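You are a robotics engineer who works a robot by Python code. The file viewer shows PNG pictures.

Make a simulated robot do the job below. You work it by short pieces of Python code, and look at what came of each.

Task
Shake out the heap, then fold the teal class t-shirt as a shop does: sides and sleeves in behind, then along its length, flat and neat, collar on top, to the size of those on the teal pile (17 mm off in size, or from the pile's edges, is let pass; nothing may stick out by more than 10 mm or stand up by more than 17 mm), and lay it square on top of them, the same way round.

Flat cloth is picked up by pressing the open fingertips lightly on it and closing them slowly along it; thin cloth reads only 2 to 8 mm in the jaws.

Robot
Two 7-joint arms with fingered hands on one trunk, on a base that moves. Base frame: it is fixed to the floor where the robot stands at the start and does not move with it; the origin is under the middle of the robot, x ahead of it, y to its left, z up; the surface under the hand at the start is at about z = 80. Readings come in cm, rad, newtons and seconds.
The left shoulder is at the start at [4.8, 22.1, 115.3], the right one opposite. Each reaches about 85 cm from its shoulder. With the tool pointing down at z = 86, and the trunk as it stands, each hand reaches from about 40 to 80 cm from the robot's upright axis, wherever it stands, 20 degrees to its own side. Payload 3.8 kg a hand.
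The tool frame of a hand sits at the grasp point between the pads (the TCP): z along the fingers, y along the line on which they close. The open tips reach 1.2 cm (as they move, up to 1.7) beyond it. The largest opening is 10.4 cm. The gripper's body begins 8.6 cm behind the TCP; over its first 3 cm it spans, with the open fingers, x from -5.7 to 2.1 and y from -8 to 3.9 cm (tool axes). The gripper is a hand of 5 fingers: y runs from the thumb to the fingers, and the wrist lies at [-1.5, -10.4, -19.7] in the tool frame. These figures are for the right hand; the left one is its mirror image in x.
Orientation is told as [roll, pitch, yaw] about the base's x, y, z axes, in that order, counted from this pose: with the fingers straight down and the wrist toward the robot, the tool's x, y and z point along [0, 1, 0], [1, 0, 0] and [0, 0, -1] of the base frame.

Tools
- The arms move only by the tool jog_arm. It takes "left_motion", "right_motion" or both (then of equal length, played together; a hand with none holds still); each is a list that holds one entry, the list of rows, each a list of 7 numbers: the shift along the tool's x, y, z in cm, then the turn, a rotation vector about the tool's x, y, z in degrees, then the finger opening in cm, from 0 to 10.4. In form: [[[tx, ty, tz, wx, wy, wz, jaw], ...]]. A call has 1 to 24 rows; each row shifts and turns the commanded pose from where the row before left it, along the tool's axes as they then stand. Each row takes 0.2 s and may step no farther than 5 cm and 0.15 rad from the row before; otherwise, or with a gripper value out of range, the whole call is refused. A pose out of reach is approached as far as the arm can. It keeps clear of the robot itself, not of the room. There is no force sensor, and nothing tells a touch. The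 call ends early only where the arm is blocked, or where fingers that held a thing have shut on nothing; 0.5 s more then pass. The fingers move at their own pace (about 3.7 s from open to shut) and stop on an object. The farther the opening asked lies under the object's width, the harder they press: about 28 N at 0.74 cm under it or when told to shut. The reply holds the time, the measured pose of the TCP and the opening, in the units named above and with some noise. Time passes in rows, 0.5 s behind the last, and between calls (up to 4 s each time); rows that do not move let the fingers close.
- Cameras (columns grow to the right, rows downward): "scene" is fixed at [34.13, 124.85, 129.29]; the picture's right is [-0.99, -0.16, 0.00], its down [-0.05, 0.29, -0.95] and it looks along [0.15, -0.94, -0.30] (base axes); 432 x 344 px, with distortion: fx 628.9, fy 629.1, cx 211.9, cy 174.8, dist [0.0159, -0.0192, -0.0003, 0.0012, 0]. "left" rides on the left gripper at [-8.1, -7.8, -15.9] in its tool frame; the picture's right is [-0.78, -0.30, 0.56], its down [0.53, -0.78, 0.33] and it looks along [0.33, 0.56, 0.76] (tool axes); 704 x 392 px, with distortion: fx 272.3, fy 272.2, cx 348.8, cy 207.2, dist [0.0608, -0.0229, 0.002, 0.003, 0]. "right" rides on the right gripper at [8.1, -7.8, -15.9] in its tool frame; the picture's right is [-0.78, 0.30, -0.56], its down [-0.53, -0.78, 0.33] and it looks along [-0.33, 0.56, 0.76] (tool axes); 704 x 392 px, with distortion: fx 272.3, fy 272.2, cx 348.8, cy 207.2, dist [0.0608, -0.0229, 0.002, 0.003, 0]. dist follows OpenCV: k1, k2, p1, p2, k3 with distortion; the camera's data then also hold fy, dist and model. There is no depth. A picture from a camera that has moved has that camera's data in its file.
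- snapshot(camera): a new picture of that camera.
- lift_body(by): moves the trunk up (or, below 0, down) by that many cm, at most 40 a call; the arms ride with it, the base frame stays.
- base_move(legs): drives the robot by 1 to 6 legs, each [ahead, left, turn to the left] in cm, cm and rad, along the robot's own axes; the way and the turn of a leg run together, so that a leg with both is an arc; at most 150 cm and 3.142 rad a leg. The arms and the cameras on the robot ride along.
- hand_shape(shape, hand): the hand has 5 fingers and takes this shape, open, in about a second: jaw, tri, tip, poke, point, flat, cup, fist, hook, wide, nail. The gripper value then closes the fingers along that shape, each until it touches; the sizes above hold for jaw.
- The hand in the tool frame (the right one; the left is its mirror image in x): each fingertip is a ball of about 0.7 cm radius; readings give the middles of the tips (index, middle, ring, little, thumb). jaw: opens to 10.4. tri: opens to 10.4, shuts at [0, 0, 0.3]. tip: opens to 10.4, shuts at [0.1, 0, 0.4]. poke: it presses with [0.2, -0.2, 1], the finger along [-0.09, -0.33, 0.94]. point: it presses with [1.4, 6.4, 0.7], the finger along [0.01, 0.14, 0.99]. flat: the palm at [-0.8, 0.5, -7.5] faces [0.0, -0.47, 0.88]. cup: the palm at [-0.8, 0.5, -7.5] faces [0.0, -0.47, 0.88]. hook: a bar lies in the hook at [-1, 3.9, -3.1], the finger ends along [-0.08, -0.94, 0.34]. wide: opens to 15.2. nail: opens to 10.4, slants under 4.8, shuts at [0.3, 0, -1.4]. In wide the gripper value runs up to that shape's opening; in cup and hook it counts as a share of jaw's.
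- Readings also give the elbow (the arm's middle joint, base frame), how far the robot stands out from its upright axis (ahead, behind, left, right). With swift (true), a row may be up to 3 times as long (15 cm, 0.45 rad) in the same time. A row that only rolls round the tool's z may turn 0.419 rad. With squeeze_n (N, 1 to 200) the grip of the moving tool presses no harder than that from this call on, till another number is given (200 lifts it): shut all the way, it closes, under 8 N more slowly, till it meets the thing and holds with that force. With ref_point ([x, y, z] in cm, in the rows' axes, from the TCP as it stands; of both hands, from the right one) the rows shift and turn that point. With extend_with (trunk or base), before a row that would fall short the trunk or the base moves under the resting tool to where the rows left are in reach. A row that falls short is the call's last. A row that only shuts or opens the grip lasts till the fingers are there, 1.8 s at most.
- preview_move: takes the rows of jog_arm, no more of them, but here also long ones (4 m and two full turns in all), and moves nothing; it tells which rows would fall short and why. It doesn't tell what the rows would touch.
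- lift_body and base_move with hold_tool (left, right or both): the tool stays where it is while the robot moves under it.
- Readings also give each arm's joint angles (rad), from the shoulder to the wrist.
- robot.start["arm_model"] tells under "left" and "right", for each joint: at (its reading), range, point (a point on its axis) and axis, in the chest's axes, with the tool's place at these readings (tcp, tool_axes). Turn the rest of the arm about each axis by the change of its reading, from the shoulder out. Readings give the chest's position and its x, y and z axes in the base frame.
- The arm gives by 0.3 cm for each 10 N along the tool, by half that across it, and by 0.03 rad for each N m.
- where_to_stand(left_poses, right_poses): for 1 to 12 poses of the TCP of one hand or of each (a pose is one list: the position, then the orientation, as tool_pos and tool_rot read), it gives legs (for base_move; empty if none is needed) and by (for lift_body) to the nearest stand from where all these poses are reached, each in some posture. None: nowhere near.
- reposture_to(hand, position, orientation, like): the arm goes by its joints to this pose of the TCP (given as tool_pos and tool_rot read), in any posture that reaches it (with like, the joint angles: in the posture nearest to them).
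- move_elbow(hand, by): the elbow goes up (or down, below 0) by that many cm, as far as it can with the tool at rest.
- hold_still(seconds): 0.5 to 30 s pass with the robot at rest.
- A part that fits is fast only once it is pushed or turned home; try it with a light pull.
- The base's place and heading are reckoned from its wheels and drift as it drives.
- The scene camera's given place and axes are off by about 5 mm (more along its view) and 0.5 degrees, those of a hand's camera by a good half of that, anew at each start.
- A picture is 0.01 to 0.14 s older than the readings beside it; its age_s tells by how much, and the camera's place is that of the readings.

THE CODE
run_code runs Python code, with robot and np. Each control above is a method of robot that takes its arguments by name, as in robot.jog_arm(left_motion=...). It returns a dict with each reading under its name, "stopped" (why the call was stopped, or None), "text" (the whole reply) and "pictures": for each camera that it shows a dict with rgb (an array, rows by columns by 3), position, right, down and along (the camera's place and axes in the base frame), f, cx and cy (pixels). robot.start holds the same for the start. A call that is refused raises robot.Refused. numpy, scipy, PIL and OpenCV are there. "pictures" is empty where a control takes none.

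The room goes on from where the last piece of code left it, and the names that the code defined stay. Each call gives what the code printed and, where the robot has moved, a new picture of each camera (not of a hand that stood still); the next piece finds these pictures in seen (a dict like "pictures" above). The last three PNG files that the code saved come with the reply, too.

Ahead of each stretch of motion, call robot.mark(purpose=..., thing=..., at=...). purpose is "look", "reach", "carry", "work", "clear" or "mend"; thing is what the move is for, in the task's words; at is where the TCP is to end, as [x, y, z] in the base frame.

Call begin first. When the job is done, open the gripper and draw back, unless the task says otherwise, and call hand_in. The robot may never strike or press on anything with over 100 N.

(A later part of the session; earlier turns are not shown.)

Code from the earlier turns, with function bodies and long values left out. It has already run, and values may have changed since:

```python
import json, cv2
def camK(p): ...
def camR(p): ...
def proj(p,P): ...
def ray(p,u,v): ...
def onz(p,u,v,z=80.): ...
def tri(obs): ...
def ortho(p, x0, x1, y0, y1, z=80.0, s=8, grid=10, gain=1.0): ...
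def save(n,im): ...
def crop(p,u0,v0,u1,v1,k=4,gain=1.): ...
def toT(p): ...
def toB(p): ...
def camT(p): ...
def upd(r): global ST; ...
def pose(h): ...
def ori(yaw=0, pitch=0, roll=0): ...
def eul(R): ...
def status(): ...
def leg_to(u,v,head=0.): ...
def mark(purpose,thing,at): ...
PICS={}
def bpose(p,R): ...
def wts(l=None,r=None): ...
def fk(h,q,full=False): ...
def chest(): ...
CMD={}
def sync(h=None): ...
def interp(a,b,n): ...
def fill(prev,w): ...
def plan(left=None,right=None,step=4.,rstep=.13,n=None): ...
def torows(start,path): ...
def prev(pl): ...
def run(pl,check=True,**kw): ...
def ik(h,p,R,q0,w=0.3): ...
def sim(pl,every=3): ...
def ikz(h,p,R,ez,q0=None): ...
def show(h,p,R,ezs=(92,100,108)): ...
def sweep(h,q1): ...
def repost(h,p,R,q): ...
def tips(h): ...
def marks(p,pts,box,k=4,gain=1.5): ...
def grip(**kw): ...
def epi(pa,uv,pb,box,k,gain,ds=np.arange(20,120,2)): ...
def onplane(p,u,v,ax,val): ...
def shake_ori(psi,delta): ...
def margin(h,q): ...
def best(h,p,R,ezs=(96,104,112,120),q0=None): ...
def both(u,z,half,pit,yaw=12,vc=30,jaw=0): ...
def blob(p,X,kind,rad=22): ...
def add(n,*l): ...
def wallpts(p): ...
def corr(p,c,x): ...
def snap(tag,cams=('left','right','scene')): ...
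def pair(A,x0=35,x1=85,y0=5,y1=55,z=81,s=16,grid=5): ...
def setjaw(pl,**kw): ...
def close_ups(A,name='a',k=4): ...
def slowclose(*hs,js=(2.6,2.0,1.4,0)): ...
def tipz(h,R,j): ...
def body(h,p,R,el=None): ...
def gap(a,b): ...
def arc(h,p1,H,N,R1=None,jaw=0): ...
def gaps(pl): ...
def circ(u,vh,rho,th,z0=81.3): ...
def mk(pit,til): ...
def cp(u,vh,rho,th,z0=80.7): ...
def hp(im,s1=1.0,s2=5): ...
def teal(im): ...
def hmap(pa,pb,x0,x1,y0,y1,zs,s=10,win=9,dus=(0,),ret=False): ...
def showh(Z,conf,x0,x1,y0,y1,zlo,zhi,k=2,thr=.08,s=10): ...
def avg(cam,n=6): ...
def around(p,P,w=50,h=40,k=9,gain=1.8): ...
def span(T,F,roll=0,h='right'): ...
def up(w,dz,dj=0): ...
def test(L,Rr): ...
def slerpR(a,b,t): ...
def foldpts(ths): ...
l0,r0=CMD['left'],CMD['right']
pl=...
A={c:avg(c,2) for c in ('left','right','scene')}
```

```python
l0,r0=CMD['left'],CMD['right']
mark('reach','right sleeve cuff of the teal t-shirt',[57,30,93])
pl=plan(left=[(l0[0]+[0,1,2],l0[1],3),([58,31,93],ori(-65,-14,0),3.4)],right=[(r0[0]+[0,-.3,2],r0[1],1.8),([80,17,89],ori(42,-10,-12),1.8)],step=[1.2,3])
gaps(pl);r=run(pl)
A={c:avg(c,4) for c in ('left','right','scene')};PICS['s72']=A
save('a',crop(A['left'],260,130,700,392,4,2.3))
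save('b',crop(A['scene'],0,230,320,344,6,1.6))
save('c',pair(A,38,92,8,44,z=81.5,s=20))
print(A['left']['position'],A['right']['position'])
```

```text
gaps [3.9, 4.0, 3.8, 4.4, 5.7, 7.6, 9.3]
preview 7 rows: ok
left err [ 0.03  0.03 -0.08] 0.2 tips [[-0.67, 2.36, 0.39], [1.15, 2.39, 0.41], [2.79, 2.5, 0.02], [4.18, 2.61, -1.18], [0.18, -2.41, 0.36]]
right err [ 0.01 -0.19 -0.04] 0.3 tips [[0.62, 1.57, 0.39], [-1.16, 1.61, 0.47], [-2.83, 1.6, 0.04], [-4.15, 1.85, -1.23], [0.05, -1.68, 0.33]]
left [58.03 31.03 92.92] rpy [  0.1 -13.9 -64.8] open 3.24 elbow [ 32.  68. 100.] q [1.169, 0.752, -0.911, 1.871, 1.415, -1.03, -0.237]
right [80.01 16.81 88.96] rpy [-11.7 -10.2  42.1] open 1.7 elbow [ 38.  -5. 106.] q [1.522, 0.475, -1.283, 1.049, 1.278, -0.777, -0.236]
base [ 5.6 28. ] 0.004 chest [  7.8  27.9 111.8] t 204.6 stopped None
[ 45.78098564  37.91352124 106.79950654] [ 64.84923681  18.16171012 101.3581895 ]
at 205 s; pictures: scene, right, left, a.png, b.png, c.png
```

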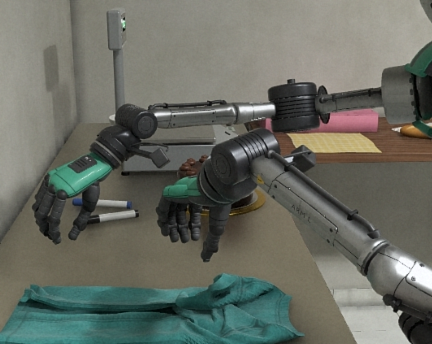

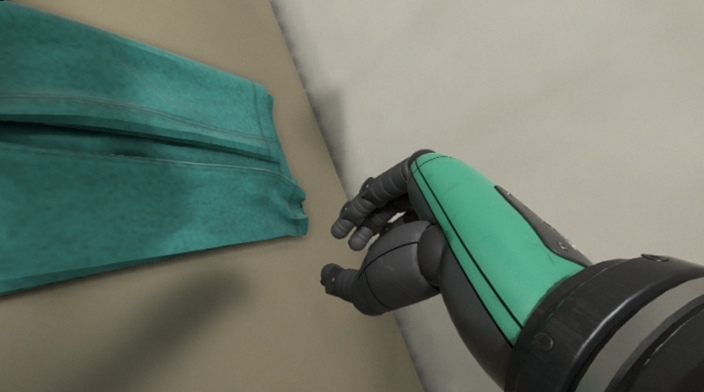

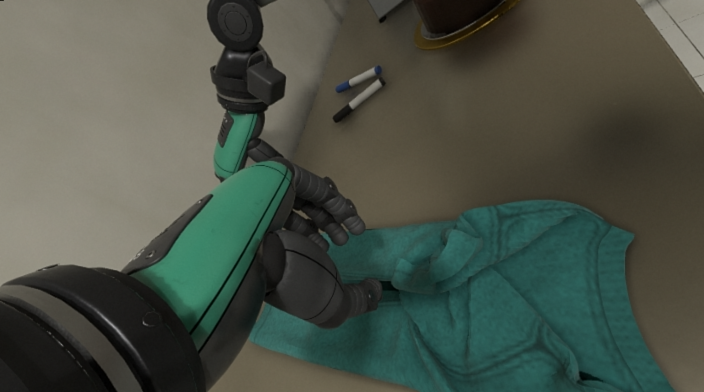

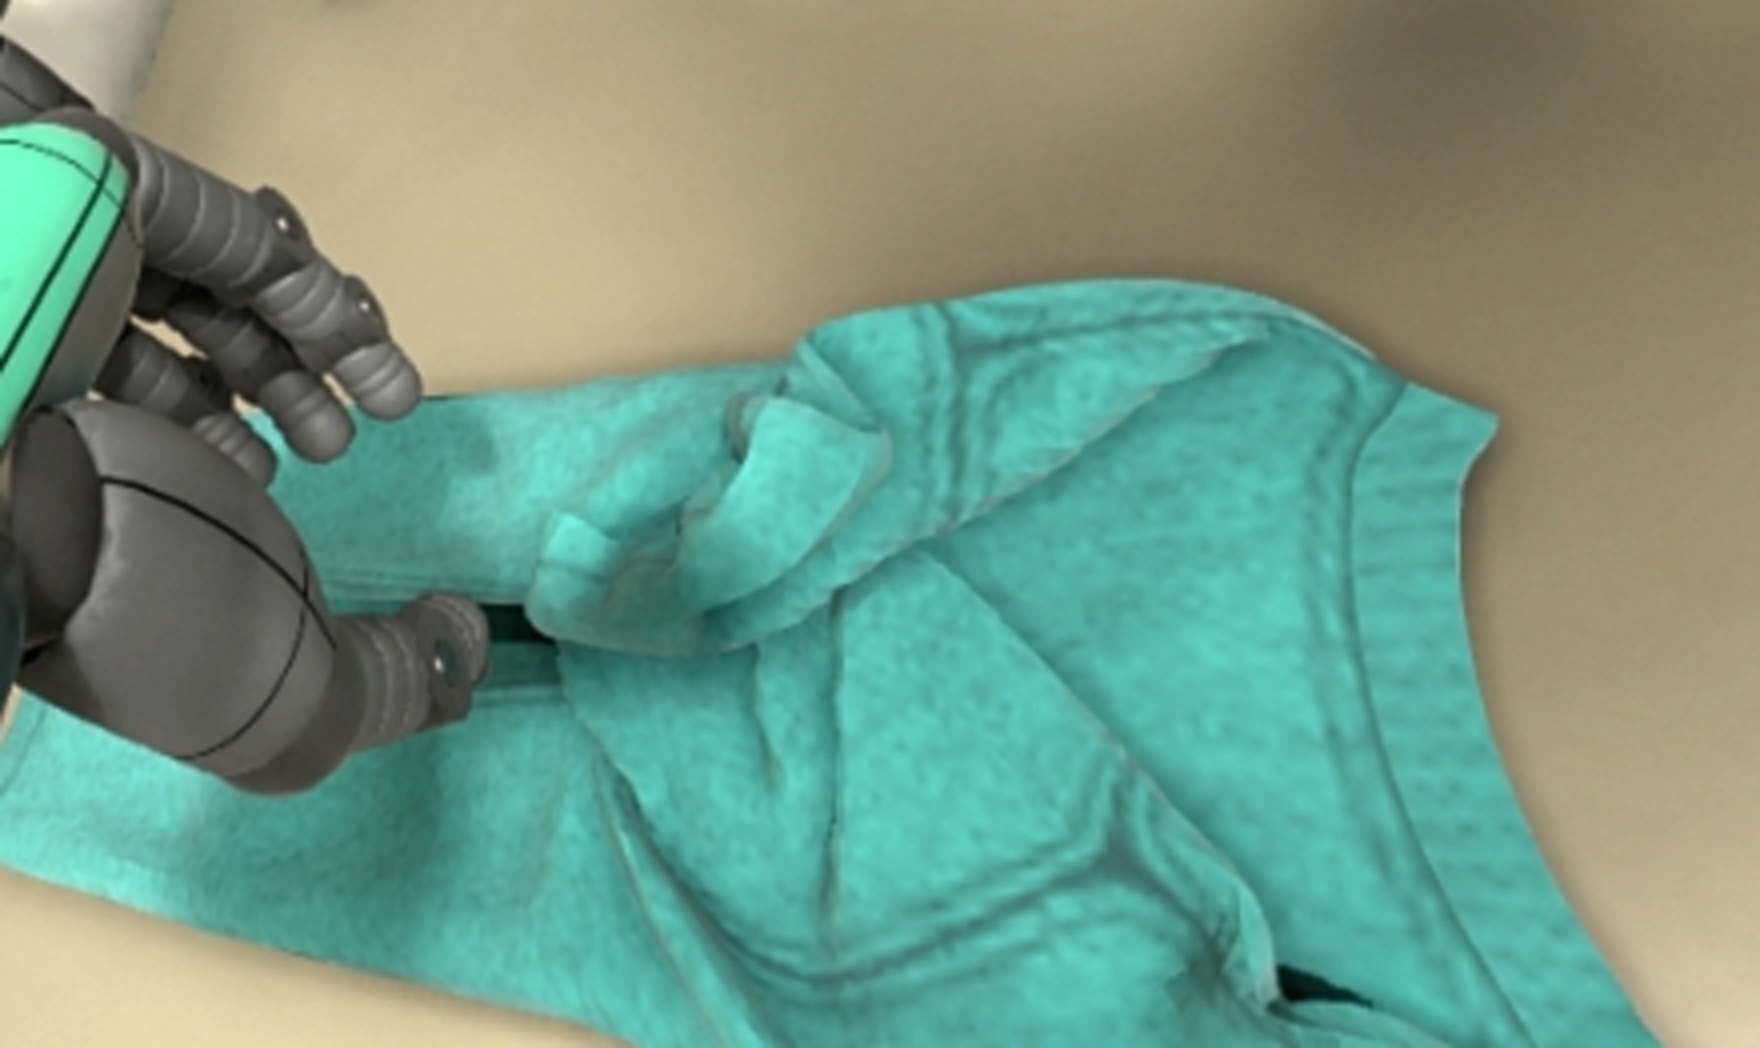

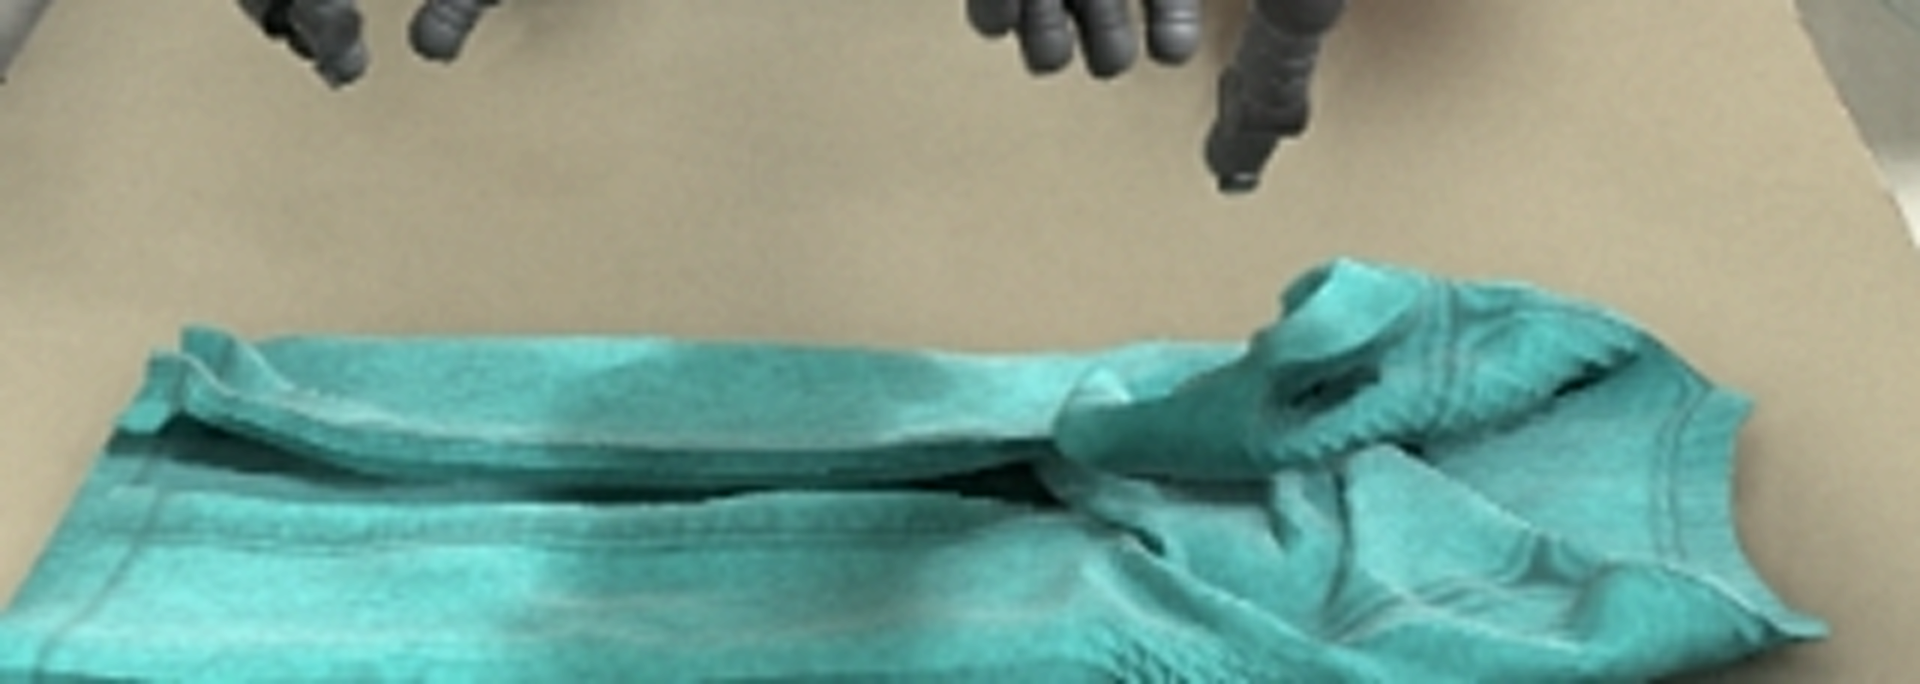

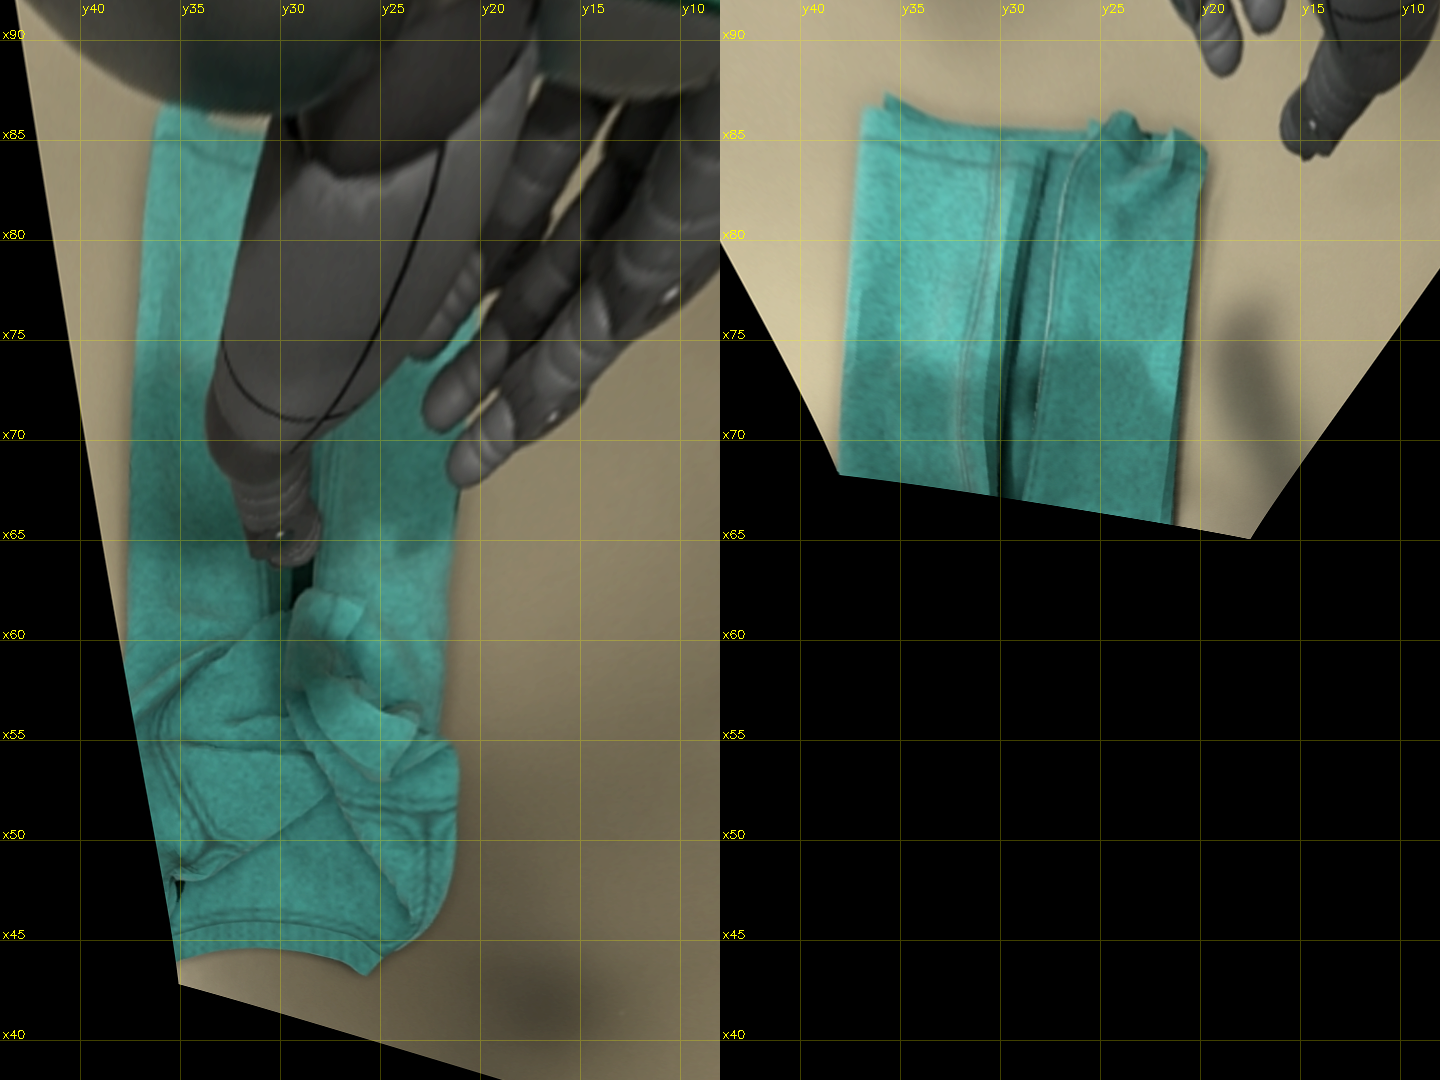

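```python
def gridcrop(p,u0,v0,u1,v1,k,gain,st=10):
    im=crop(p,u0,v0,u1,v1,k,gain).copy()
    for u in range(int(np.ceil(u0/st)*st),u1,st):
        x=int((u-u0+.5)*k);cv2.line(im,(x,0),(x,12),(255,255,0),1);cv2.putText(im,str(u),(x+2,24),0,.45,(255,255,0),1)
    for v in range(int(np.ceil(v0/st)*st),v1,st):
        y=int((v-v0+.5)*k);cv2.line(im,(0,y),(12,y),(255,255,0),1);cv2.putText(im,str(v),(14,y+4),0,.45,(255,255,0),1)
    return im
save('a',gridcrop(A['left'],380,190,530,310,10,2.3))
save('b',gridcrop(A['scene'],160,262,300,332,12,1.7))
save('c',np.hstack([gridcrop(A['right'],240,150,330,250,10,1.8),cv2.resize(gridcrop(A['scene'],5,270,75,320,14,1.7),(1000,1000*50//70)).repeat(1,0)[:1000] if False else np.pad(gridcrop(A['scene'],5,270,75,320,14,1.7),((0,300),(0,0),(0,0)))]))
```

```text
at 205 s; pictures: a.png, b.png, c.png
```

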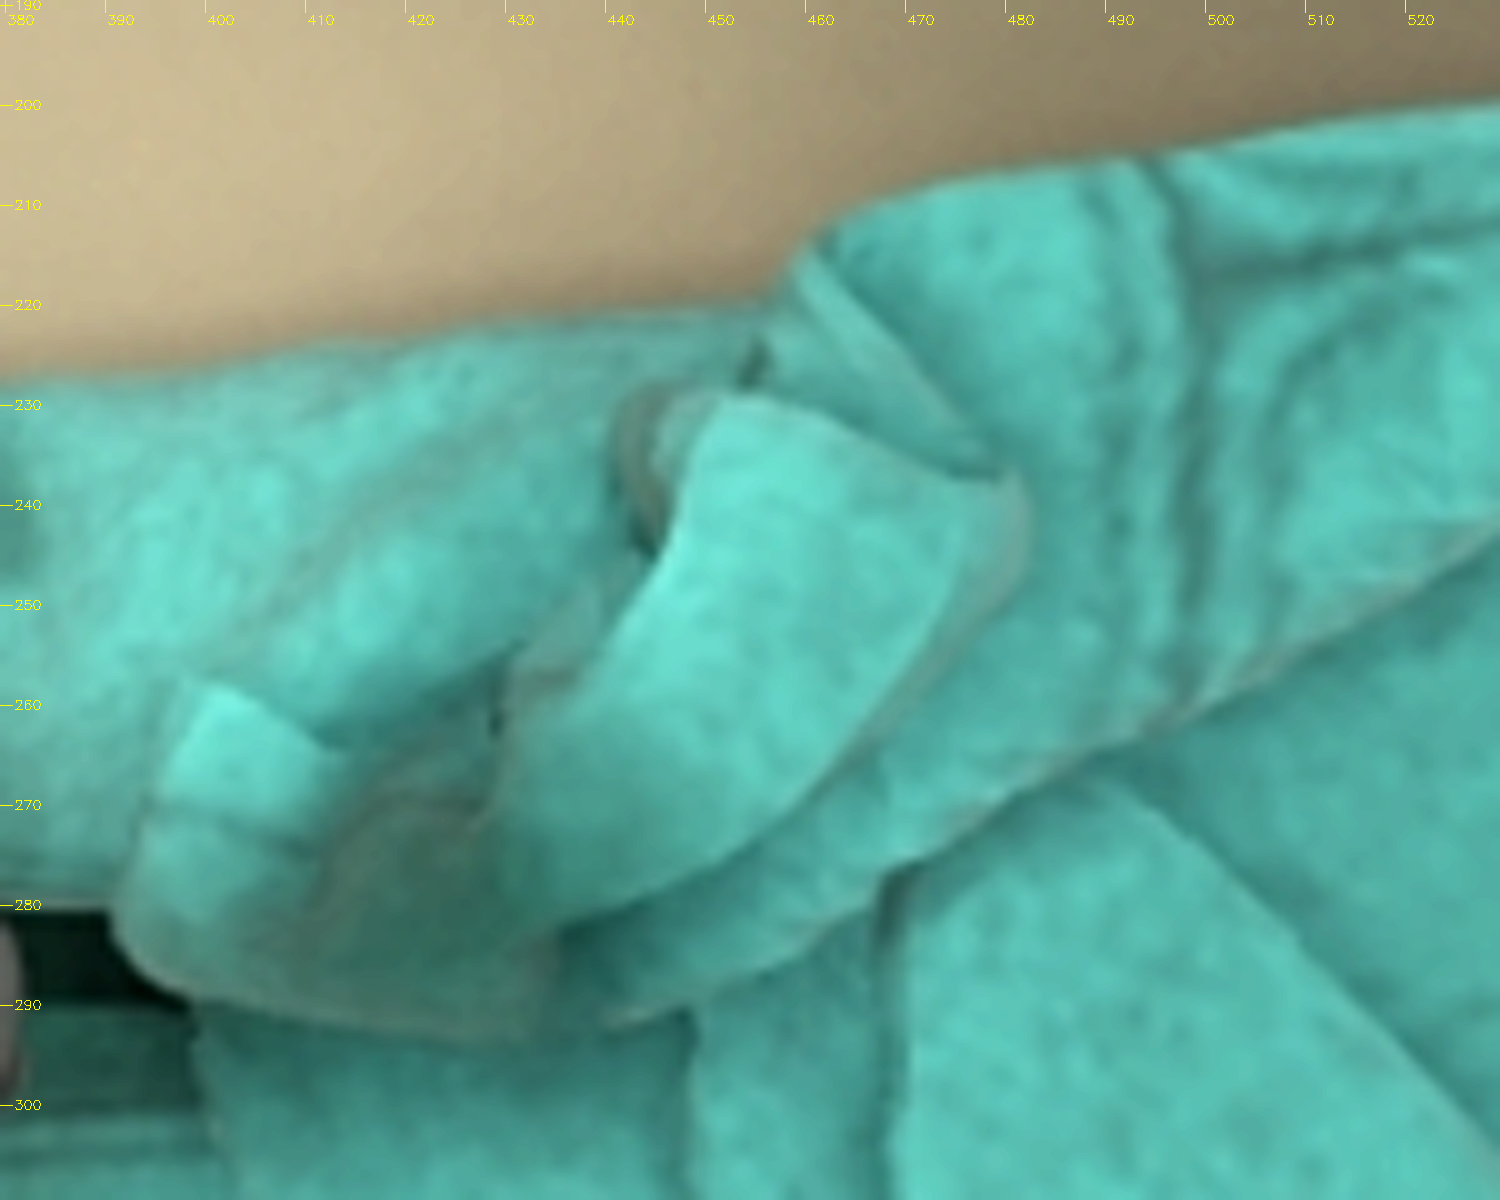

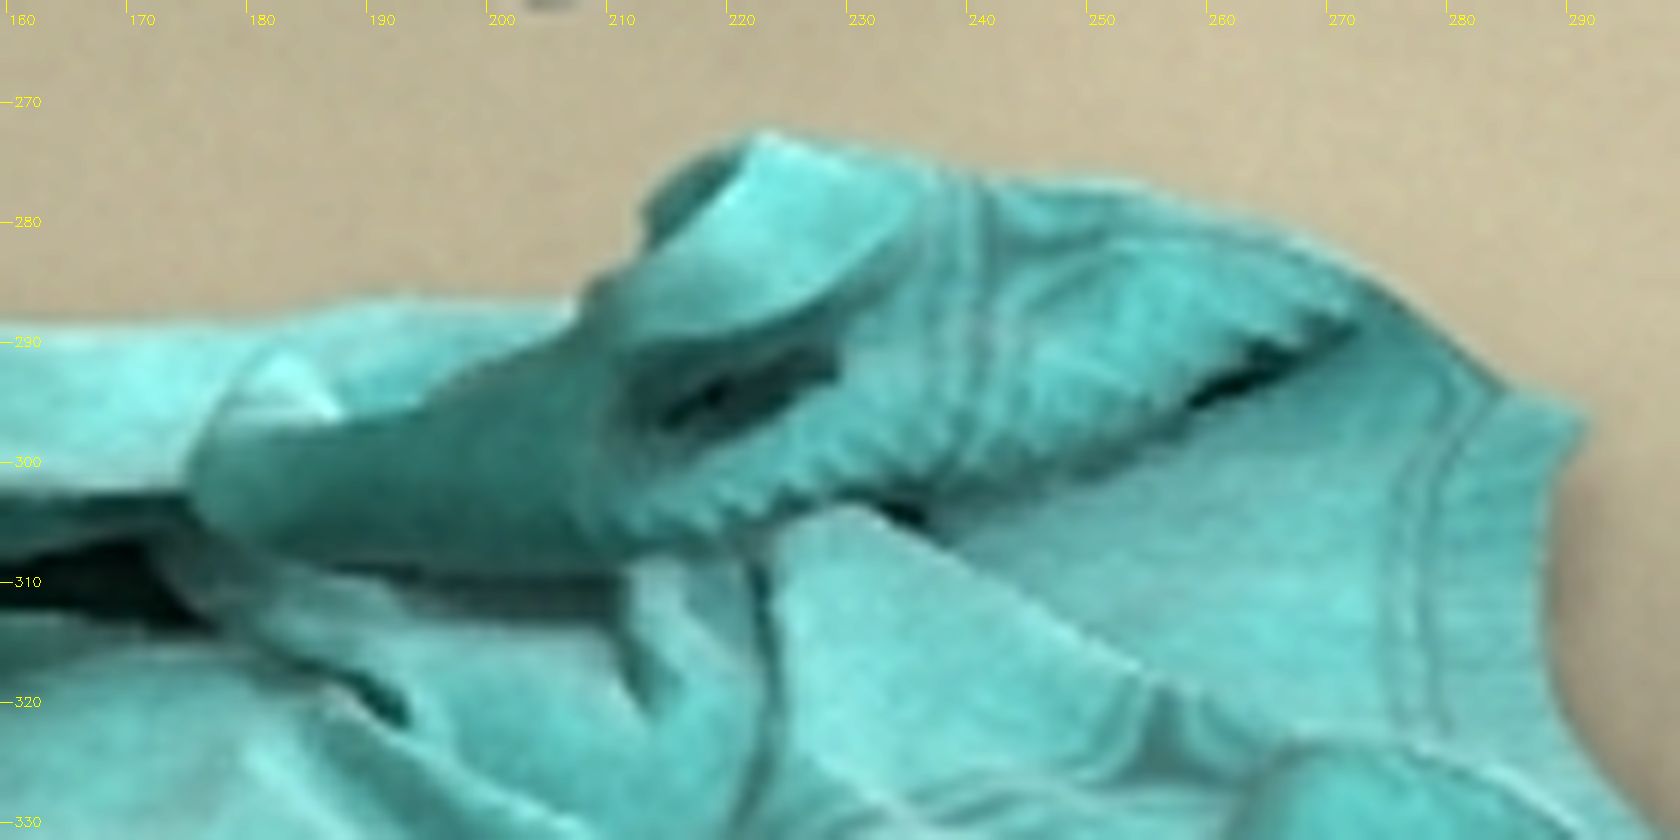

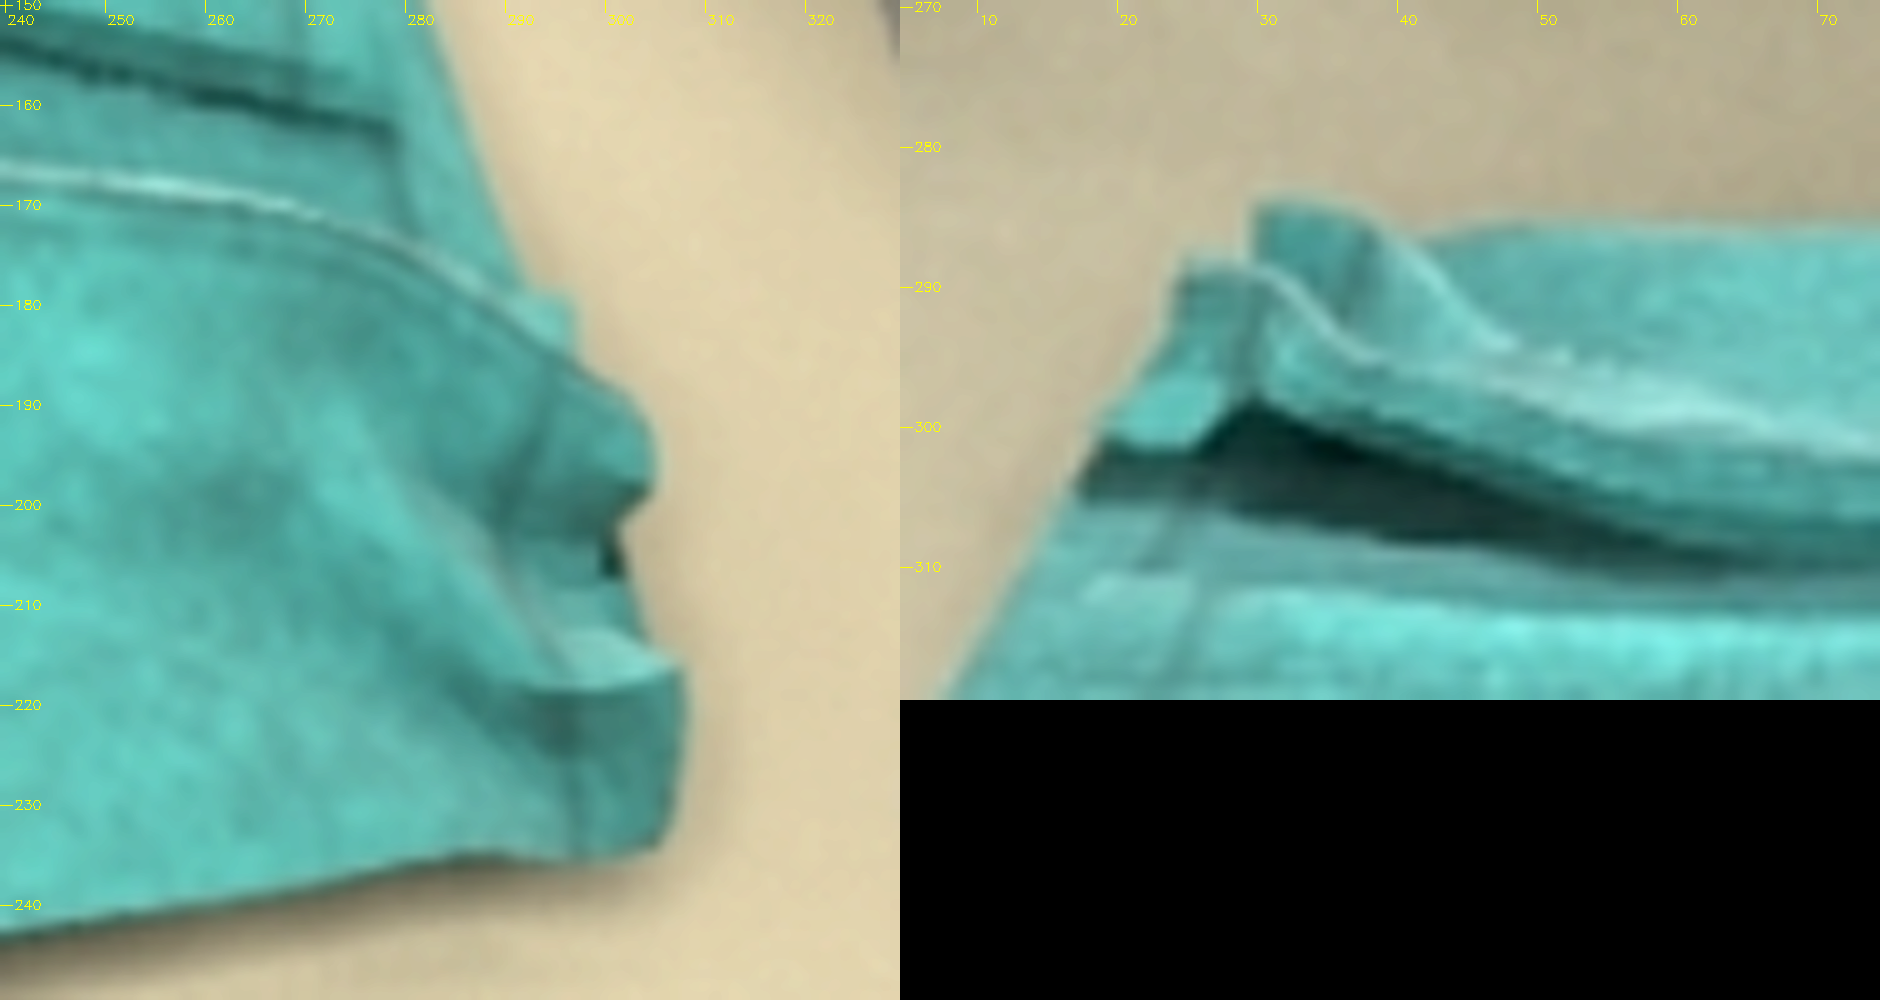

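```python
for nm,l,s_ in (('top corner',(451,229.5),(222.5,272.5)),('lower corner',(399,257.5),(182.5,291)),('junction',(498,218),(242,281)),('kink',(480,238),(235,279)),('seam bulge',(497,260),(240,301)),('crease',(434,283),(210,297)),('fold apex',(460,215),(227,275))):
    print(nm,*[np.round(x,2) for x in tri([(A['left'],*l),(A['scene'],*s_)])])
```

```text
top corner [54.18 25.63 85.76] [0.04 0.04]
lower corner [60.52 26.69 83.4 ] [0.07 0.07]
junction [50.96 23.8  83.32] [0.02 0.02]
kink [52.22 26.3  84.9 ] [0.11 0.11]
seam bulge [51.7  27.01 81.59] [0.14 0.14]
crease [56.43 29.69 83.84] [0.07 0.07]
fold apex [53.54 23.7  84.53] [0.24 0.24]
at 205 s; pictures: none, as the robot has not moved
```

```python
K=span([52.6,29.0,84.6],[56.4,25.0,84.75],roll=3);print(K[0].round(2),eul(K[1]).round(1),K[2])
mark('mend','right sleeve cuff of the teal t-shirt',K[0])
pl=plan(left=[([56,28.5,91],ori(-52,-6,2),K[2]),up(K,3)],right=[([70,7,90],ori(50,-8,-5),1.8),([58,7,90],ori(58,-8,0),1.0)],step=[3.5,3.5])
gaps(pl);r=run(pl)
A={c:avg(c,4) for c in ('left','right')};PICS['s73']=A
save('a',gridcrop(A['left'],300,180,520,360,6,2.3))
save('b',gridcrop(A['right'],100,40,400,290,5,1.7));print(tips('left').round(2))
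```

```text
[54.48 27.   85.02] [  3.   -2.6 -46.5] 3.9692843739021075
gaps [10.7, 12.1, 13.8, 15.7, 17.8, 16.7, 14.9, 13.4, 12.4]
preview 9 rows: ok
left err [ 0.02 -0.05 -0.  ] 0.3 tips [[-0.62, 2.72, 0.33], [1.11, 2.65, 0.41], [2.69, 2.65, 0.02], [4.16, 3.05, -1.26], [-0.01, -2.66, 0.36]]
right err [ 0.   -0.23 -0.05] 0.3 tips [[0.61, 1.15, 0.31], [-1.11, 1.15, 0.38], [-2.72, 1.21, 0.07], [-4.26, 1.52, -1.1], [-0.06, -1.2, 0.17]]
left [54.49 26.95 88.02] rpy [  3.1  -2.5 -46.7] open 3.82 elbow [34. 65. 99.] q [1.218, 0.611, -1.119, 2.005, 0.894, -1.241, 0.419]
right [58.    6.77 89.95] rpy [-0.1 -8.3 57.9] open 1.03 elbow [ 23. -21. 106.] q [1.265, 1.23, -1.091, 1.855, 1.801, -0.922, -0.546]
base [ 5.6 28. ] 0.004 chest [  7.8  27.9 111.8] t 206.8 stopped None
[[55.93 24.54 87.78]
 [57.14 25.78 87.79]
 [58.26 26.87 88.26]
 [59.51 27.58 89.64]
 [52.69 28.88 87.54]]
at 207 s; pictures: scene, right, left, a.png, b.png
```

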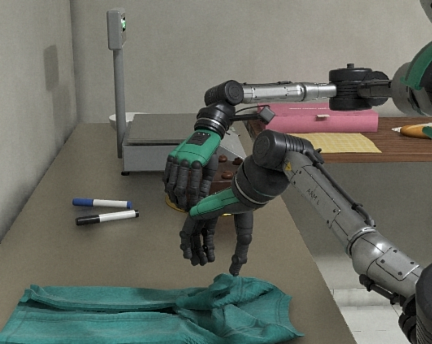

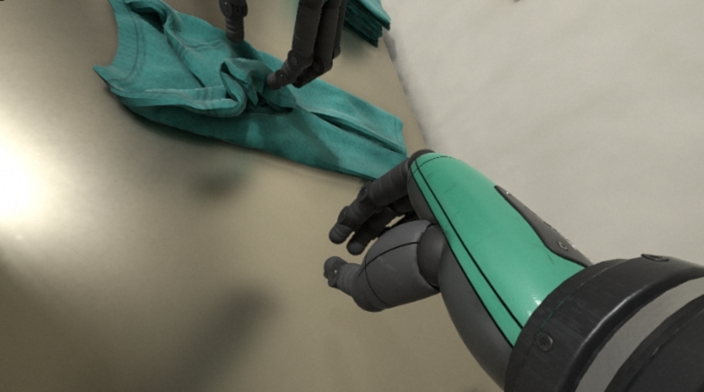

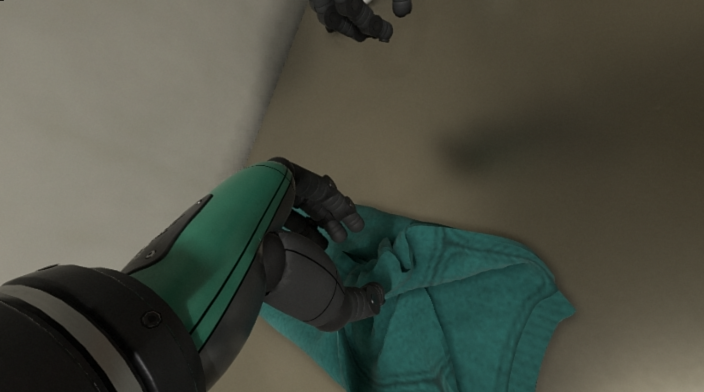

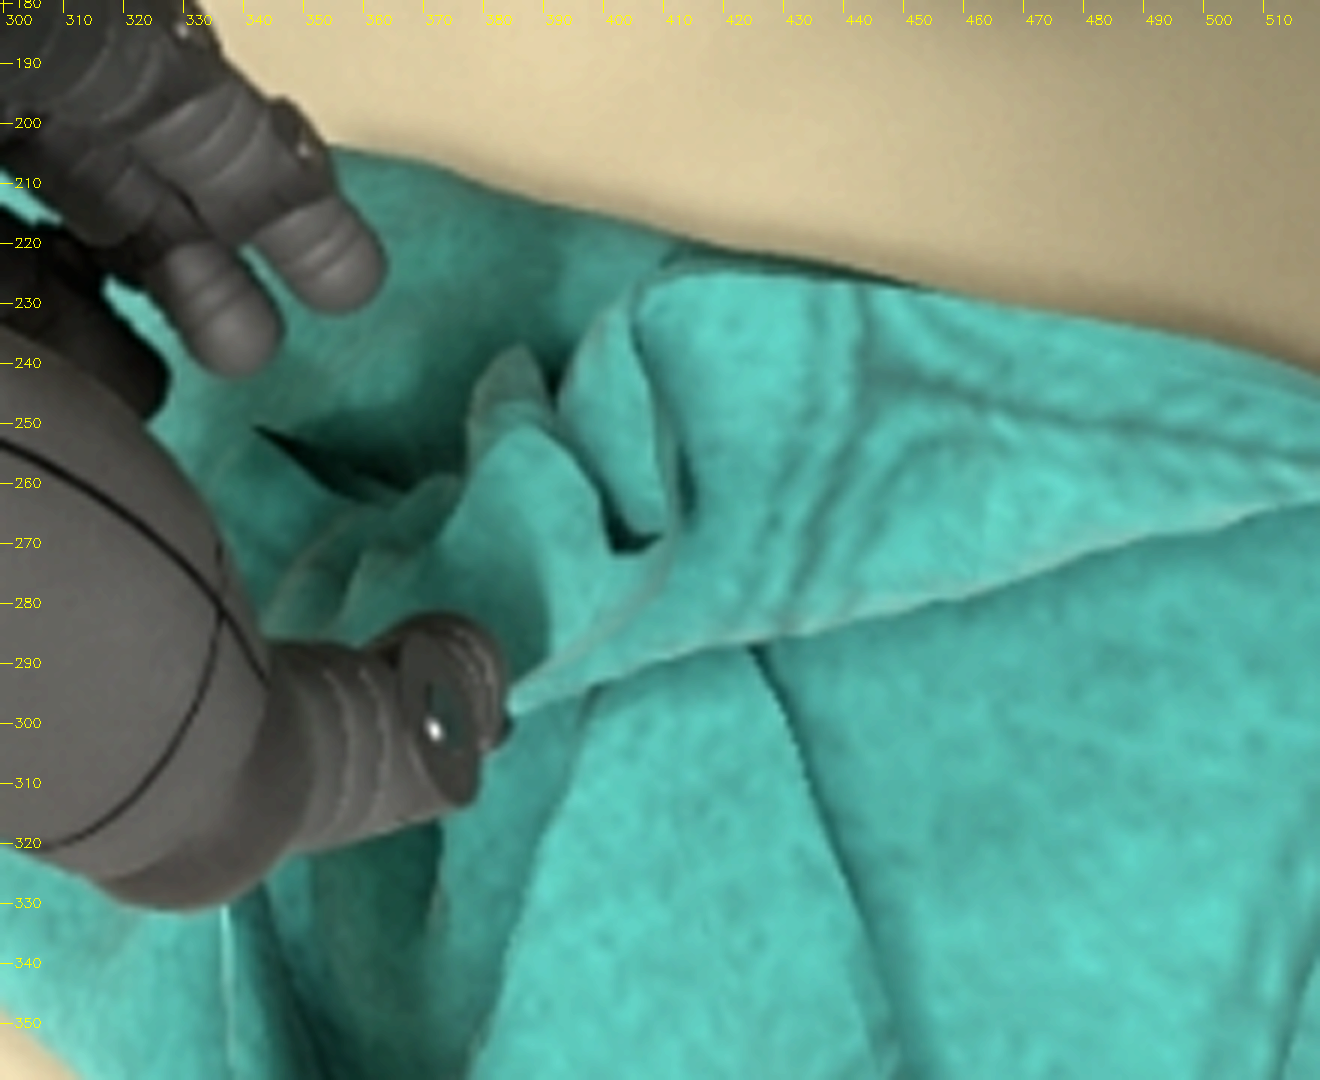

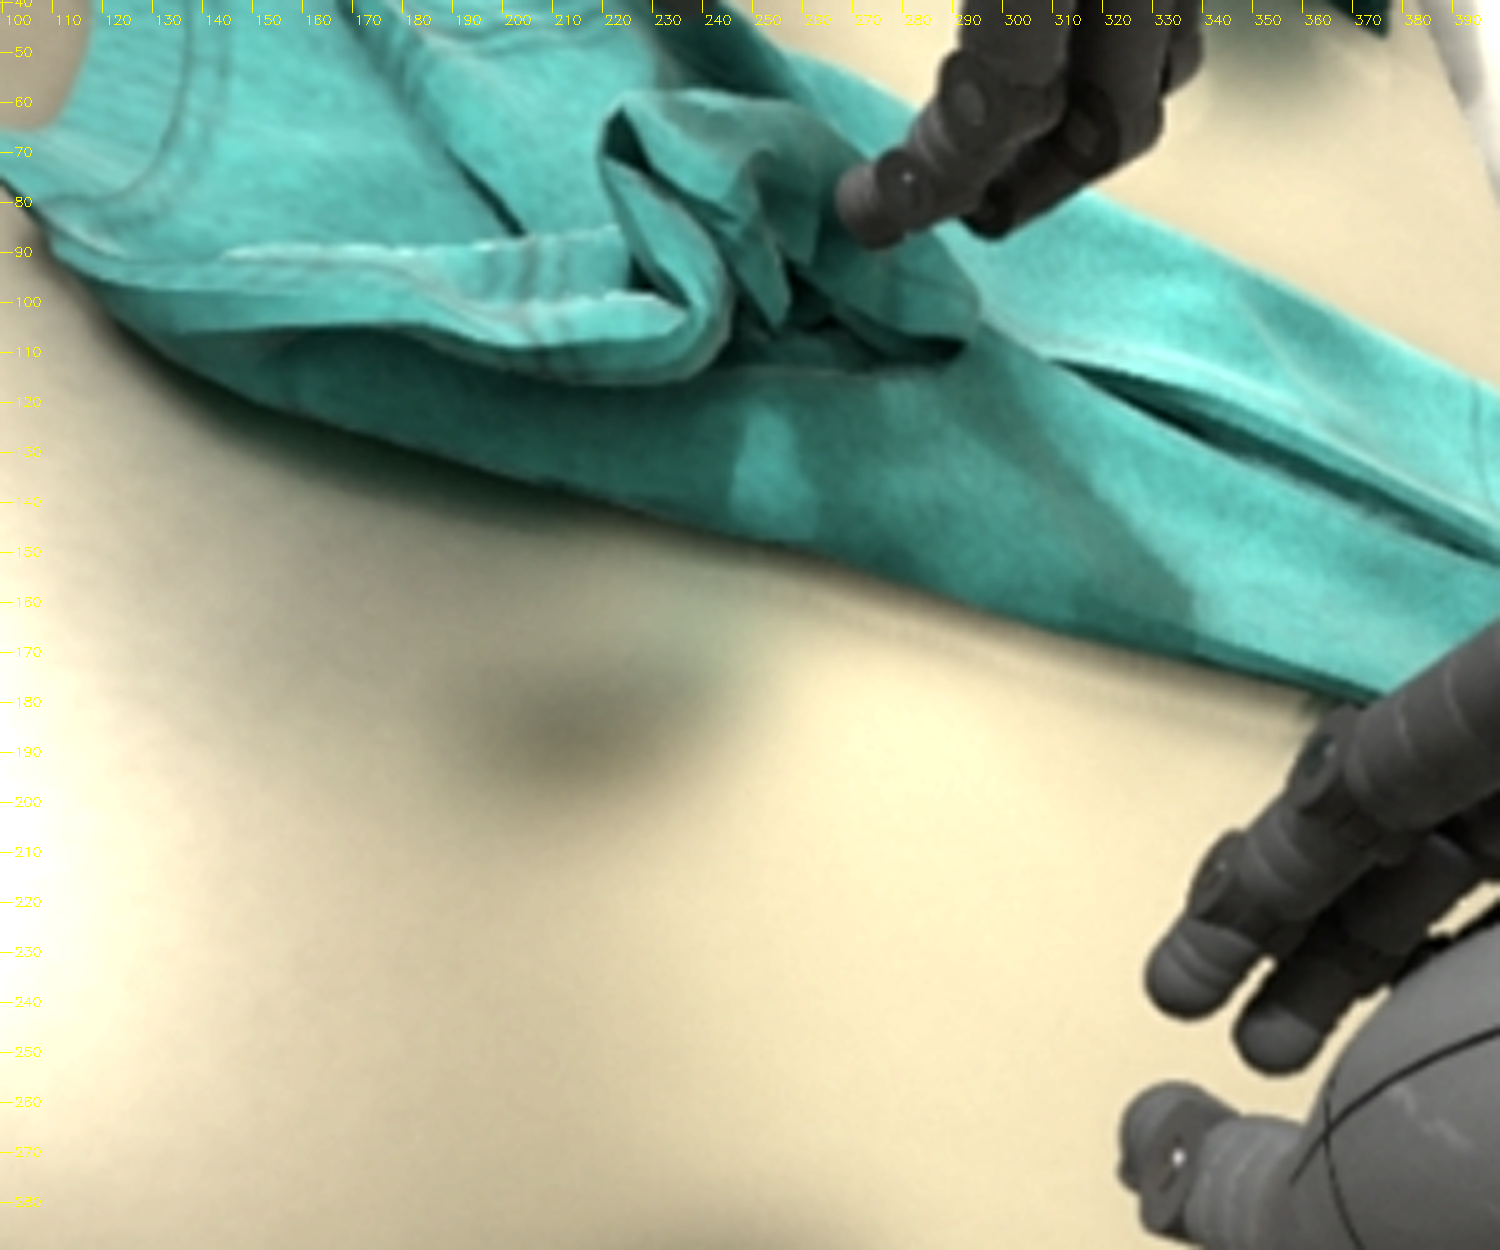

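```python
for nm,l,s_ in (('true corner',(386,237),(255,105)),('peak',(386,250),(252,70)),('kink',(409,270),(222,62)),('dip',(400,270),(245,85)),('apex',(405,230),(243,103)),('junction',(444,243),(205,101)),('cuff mid',(375,260),(261,92)),('lower',(342,251),(292,108))):
    print(nm,*[np.round(x,2) for x in tri([(A['left'],*l),(A['right'],*s_)])])
save('a',gridcrop(A['right'],200,40,310,125,14,1.9))
save('b',gridcrop(A['left'],330,215,440,300,14,2.5))
```

```text
true corner [55.2  24.48 84.56] [0.18 0.18]
peak [53.69 25.72 87.1 ] [0.61 0.61]
kink [51.65 26.56 86.29] [0.3 0.3]
dip [53.92 26.74 84.34] [0.74 0.74]
apex [53.62 23.67 84.98] [0.36 0.36]
junction [50.76 23.85 83.77] [0.22 0.22]
cuff mid [55.89 26.56 84.5 ] [0.37 0.37]
lower [60.07 26.64 83.85] [0.18 0.18]
at 207 s; pictures: a.png, b.png
```

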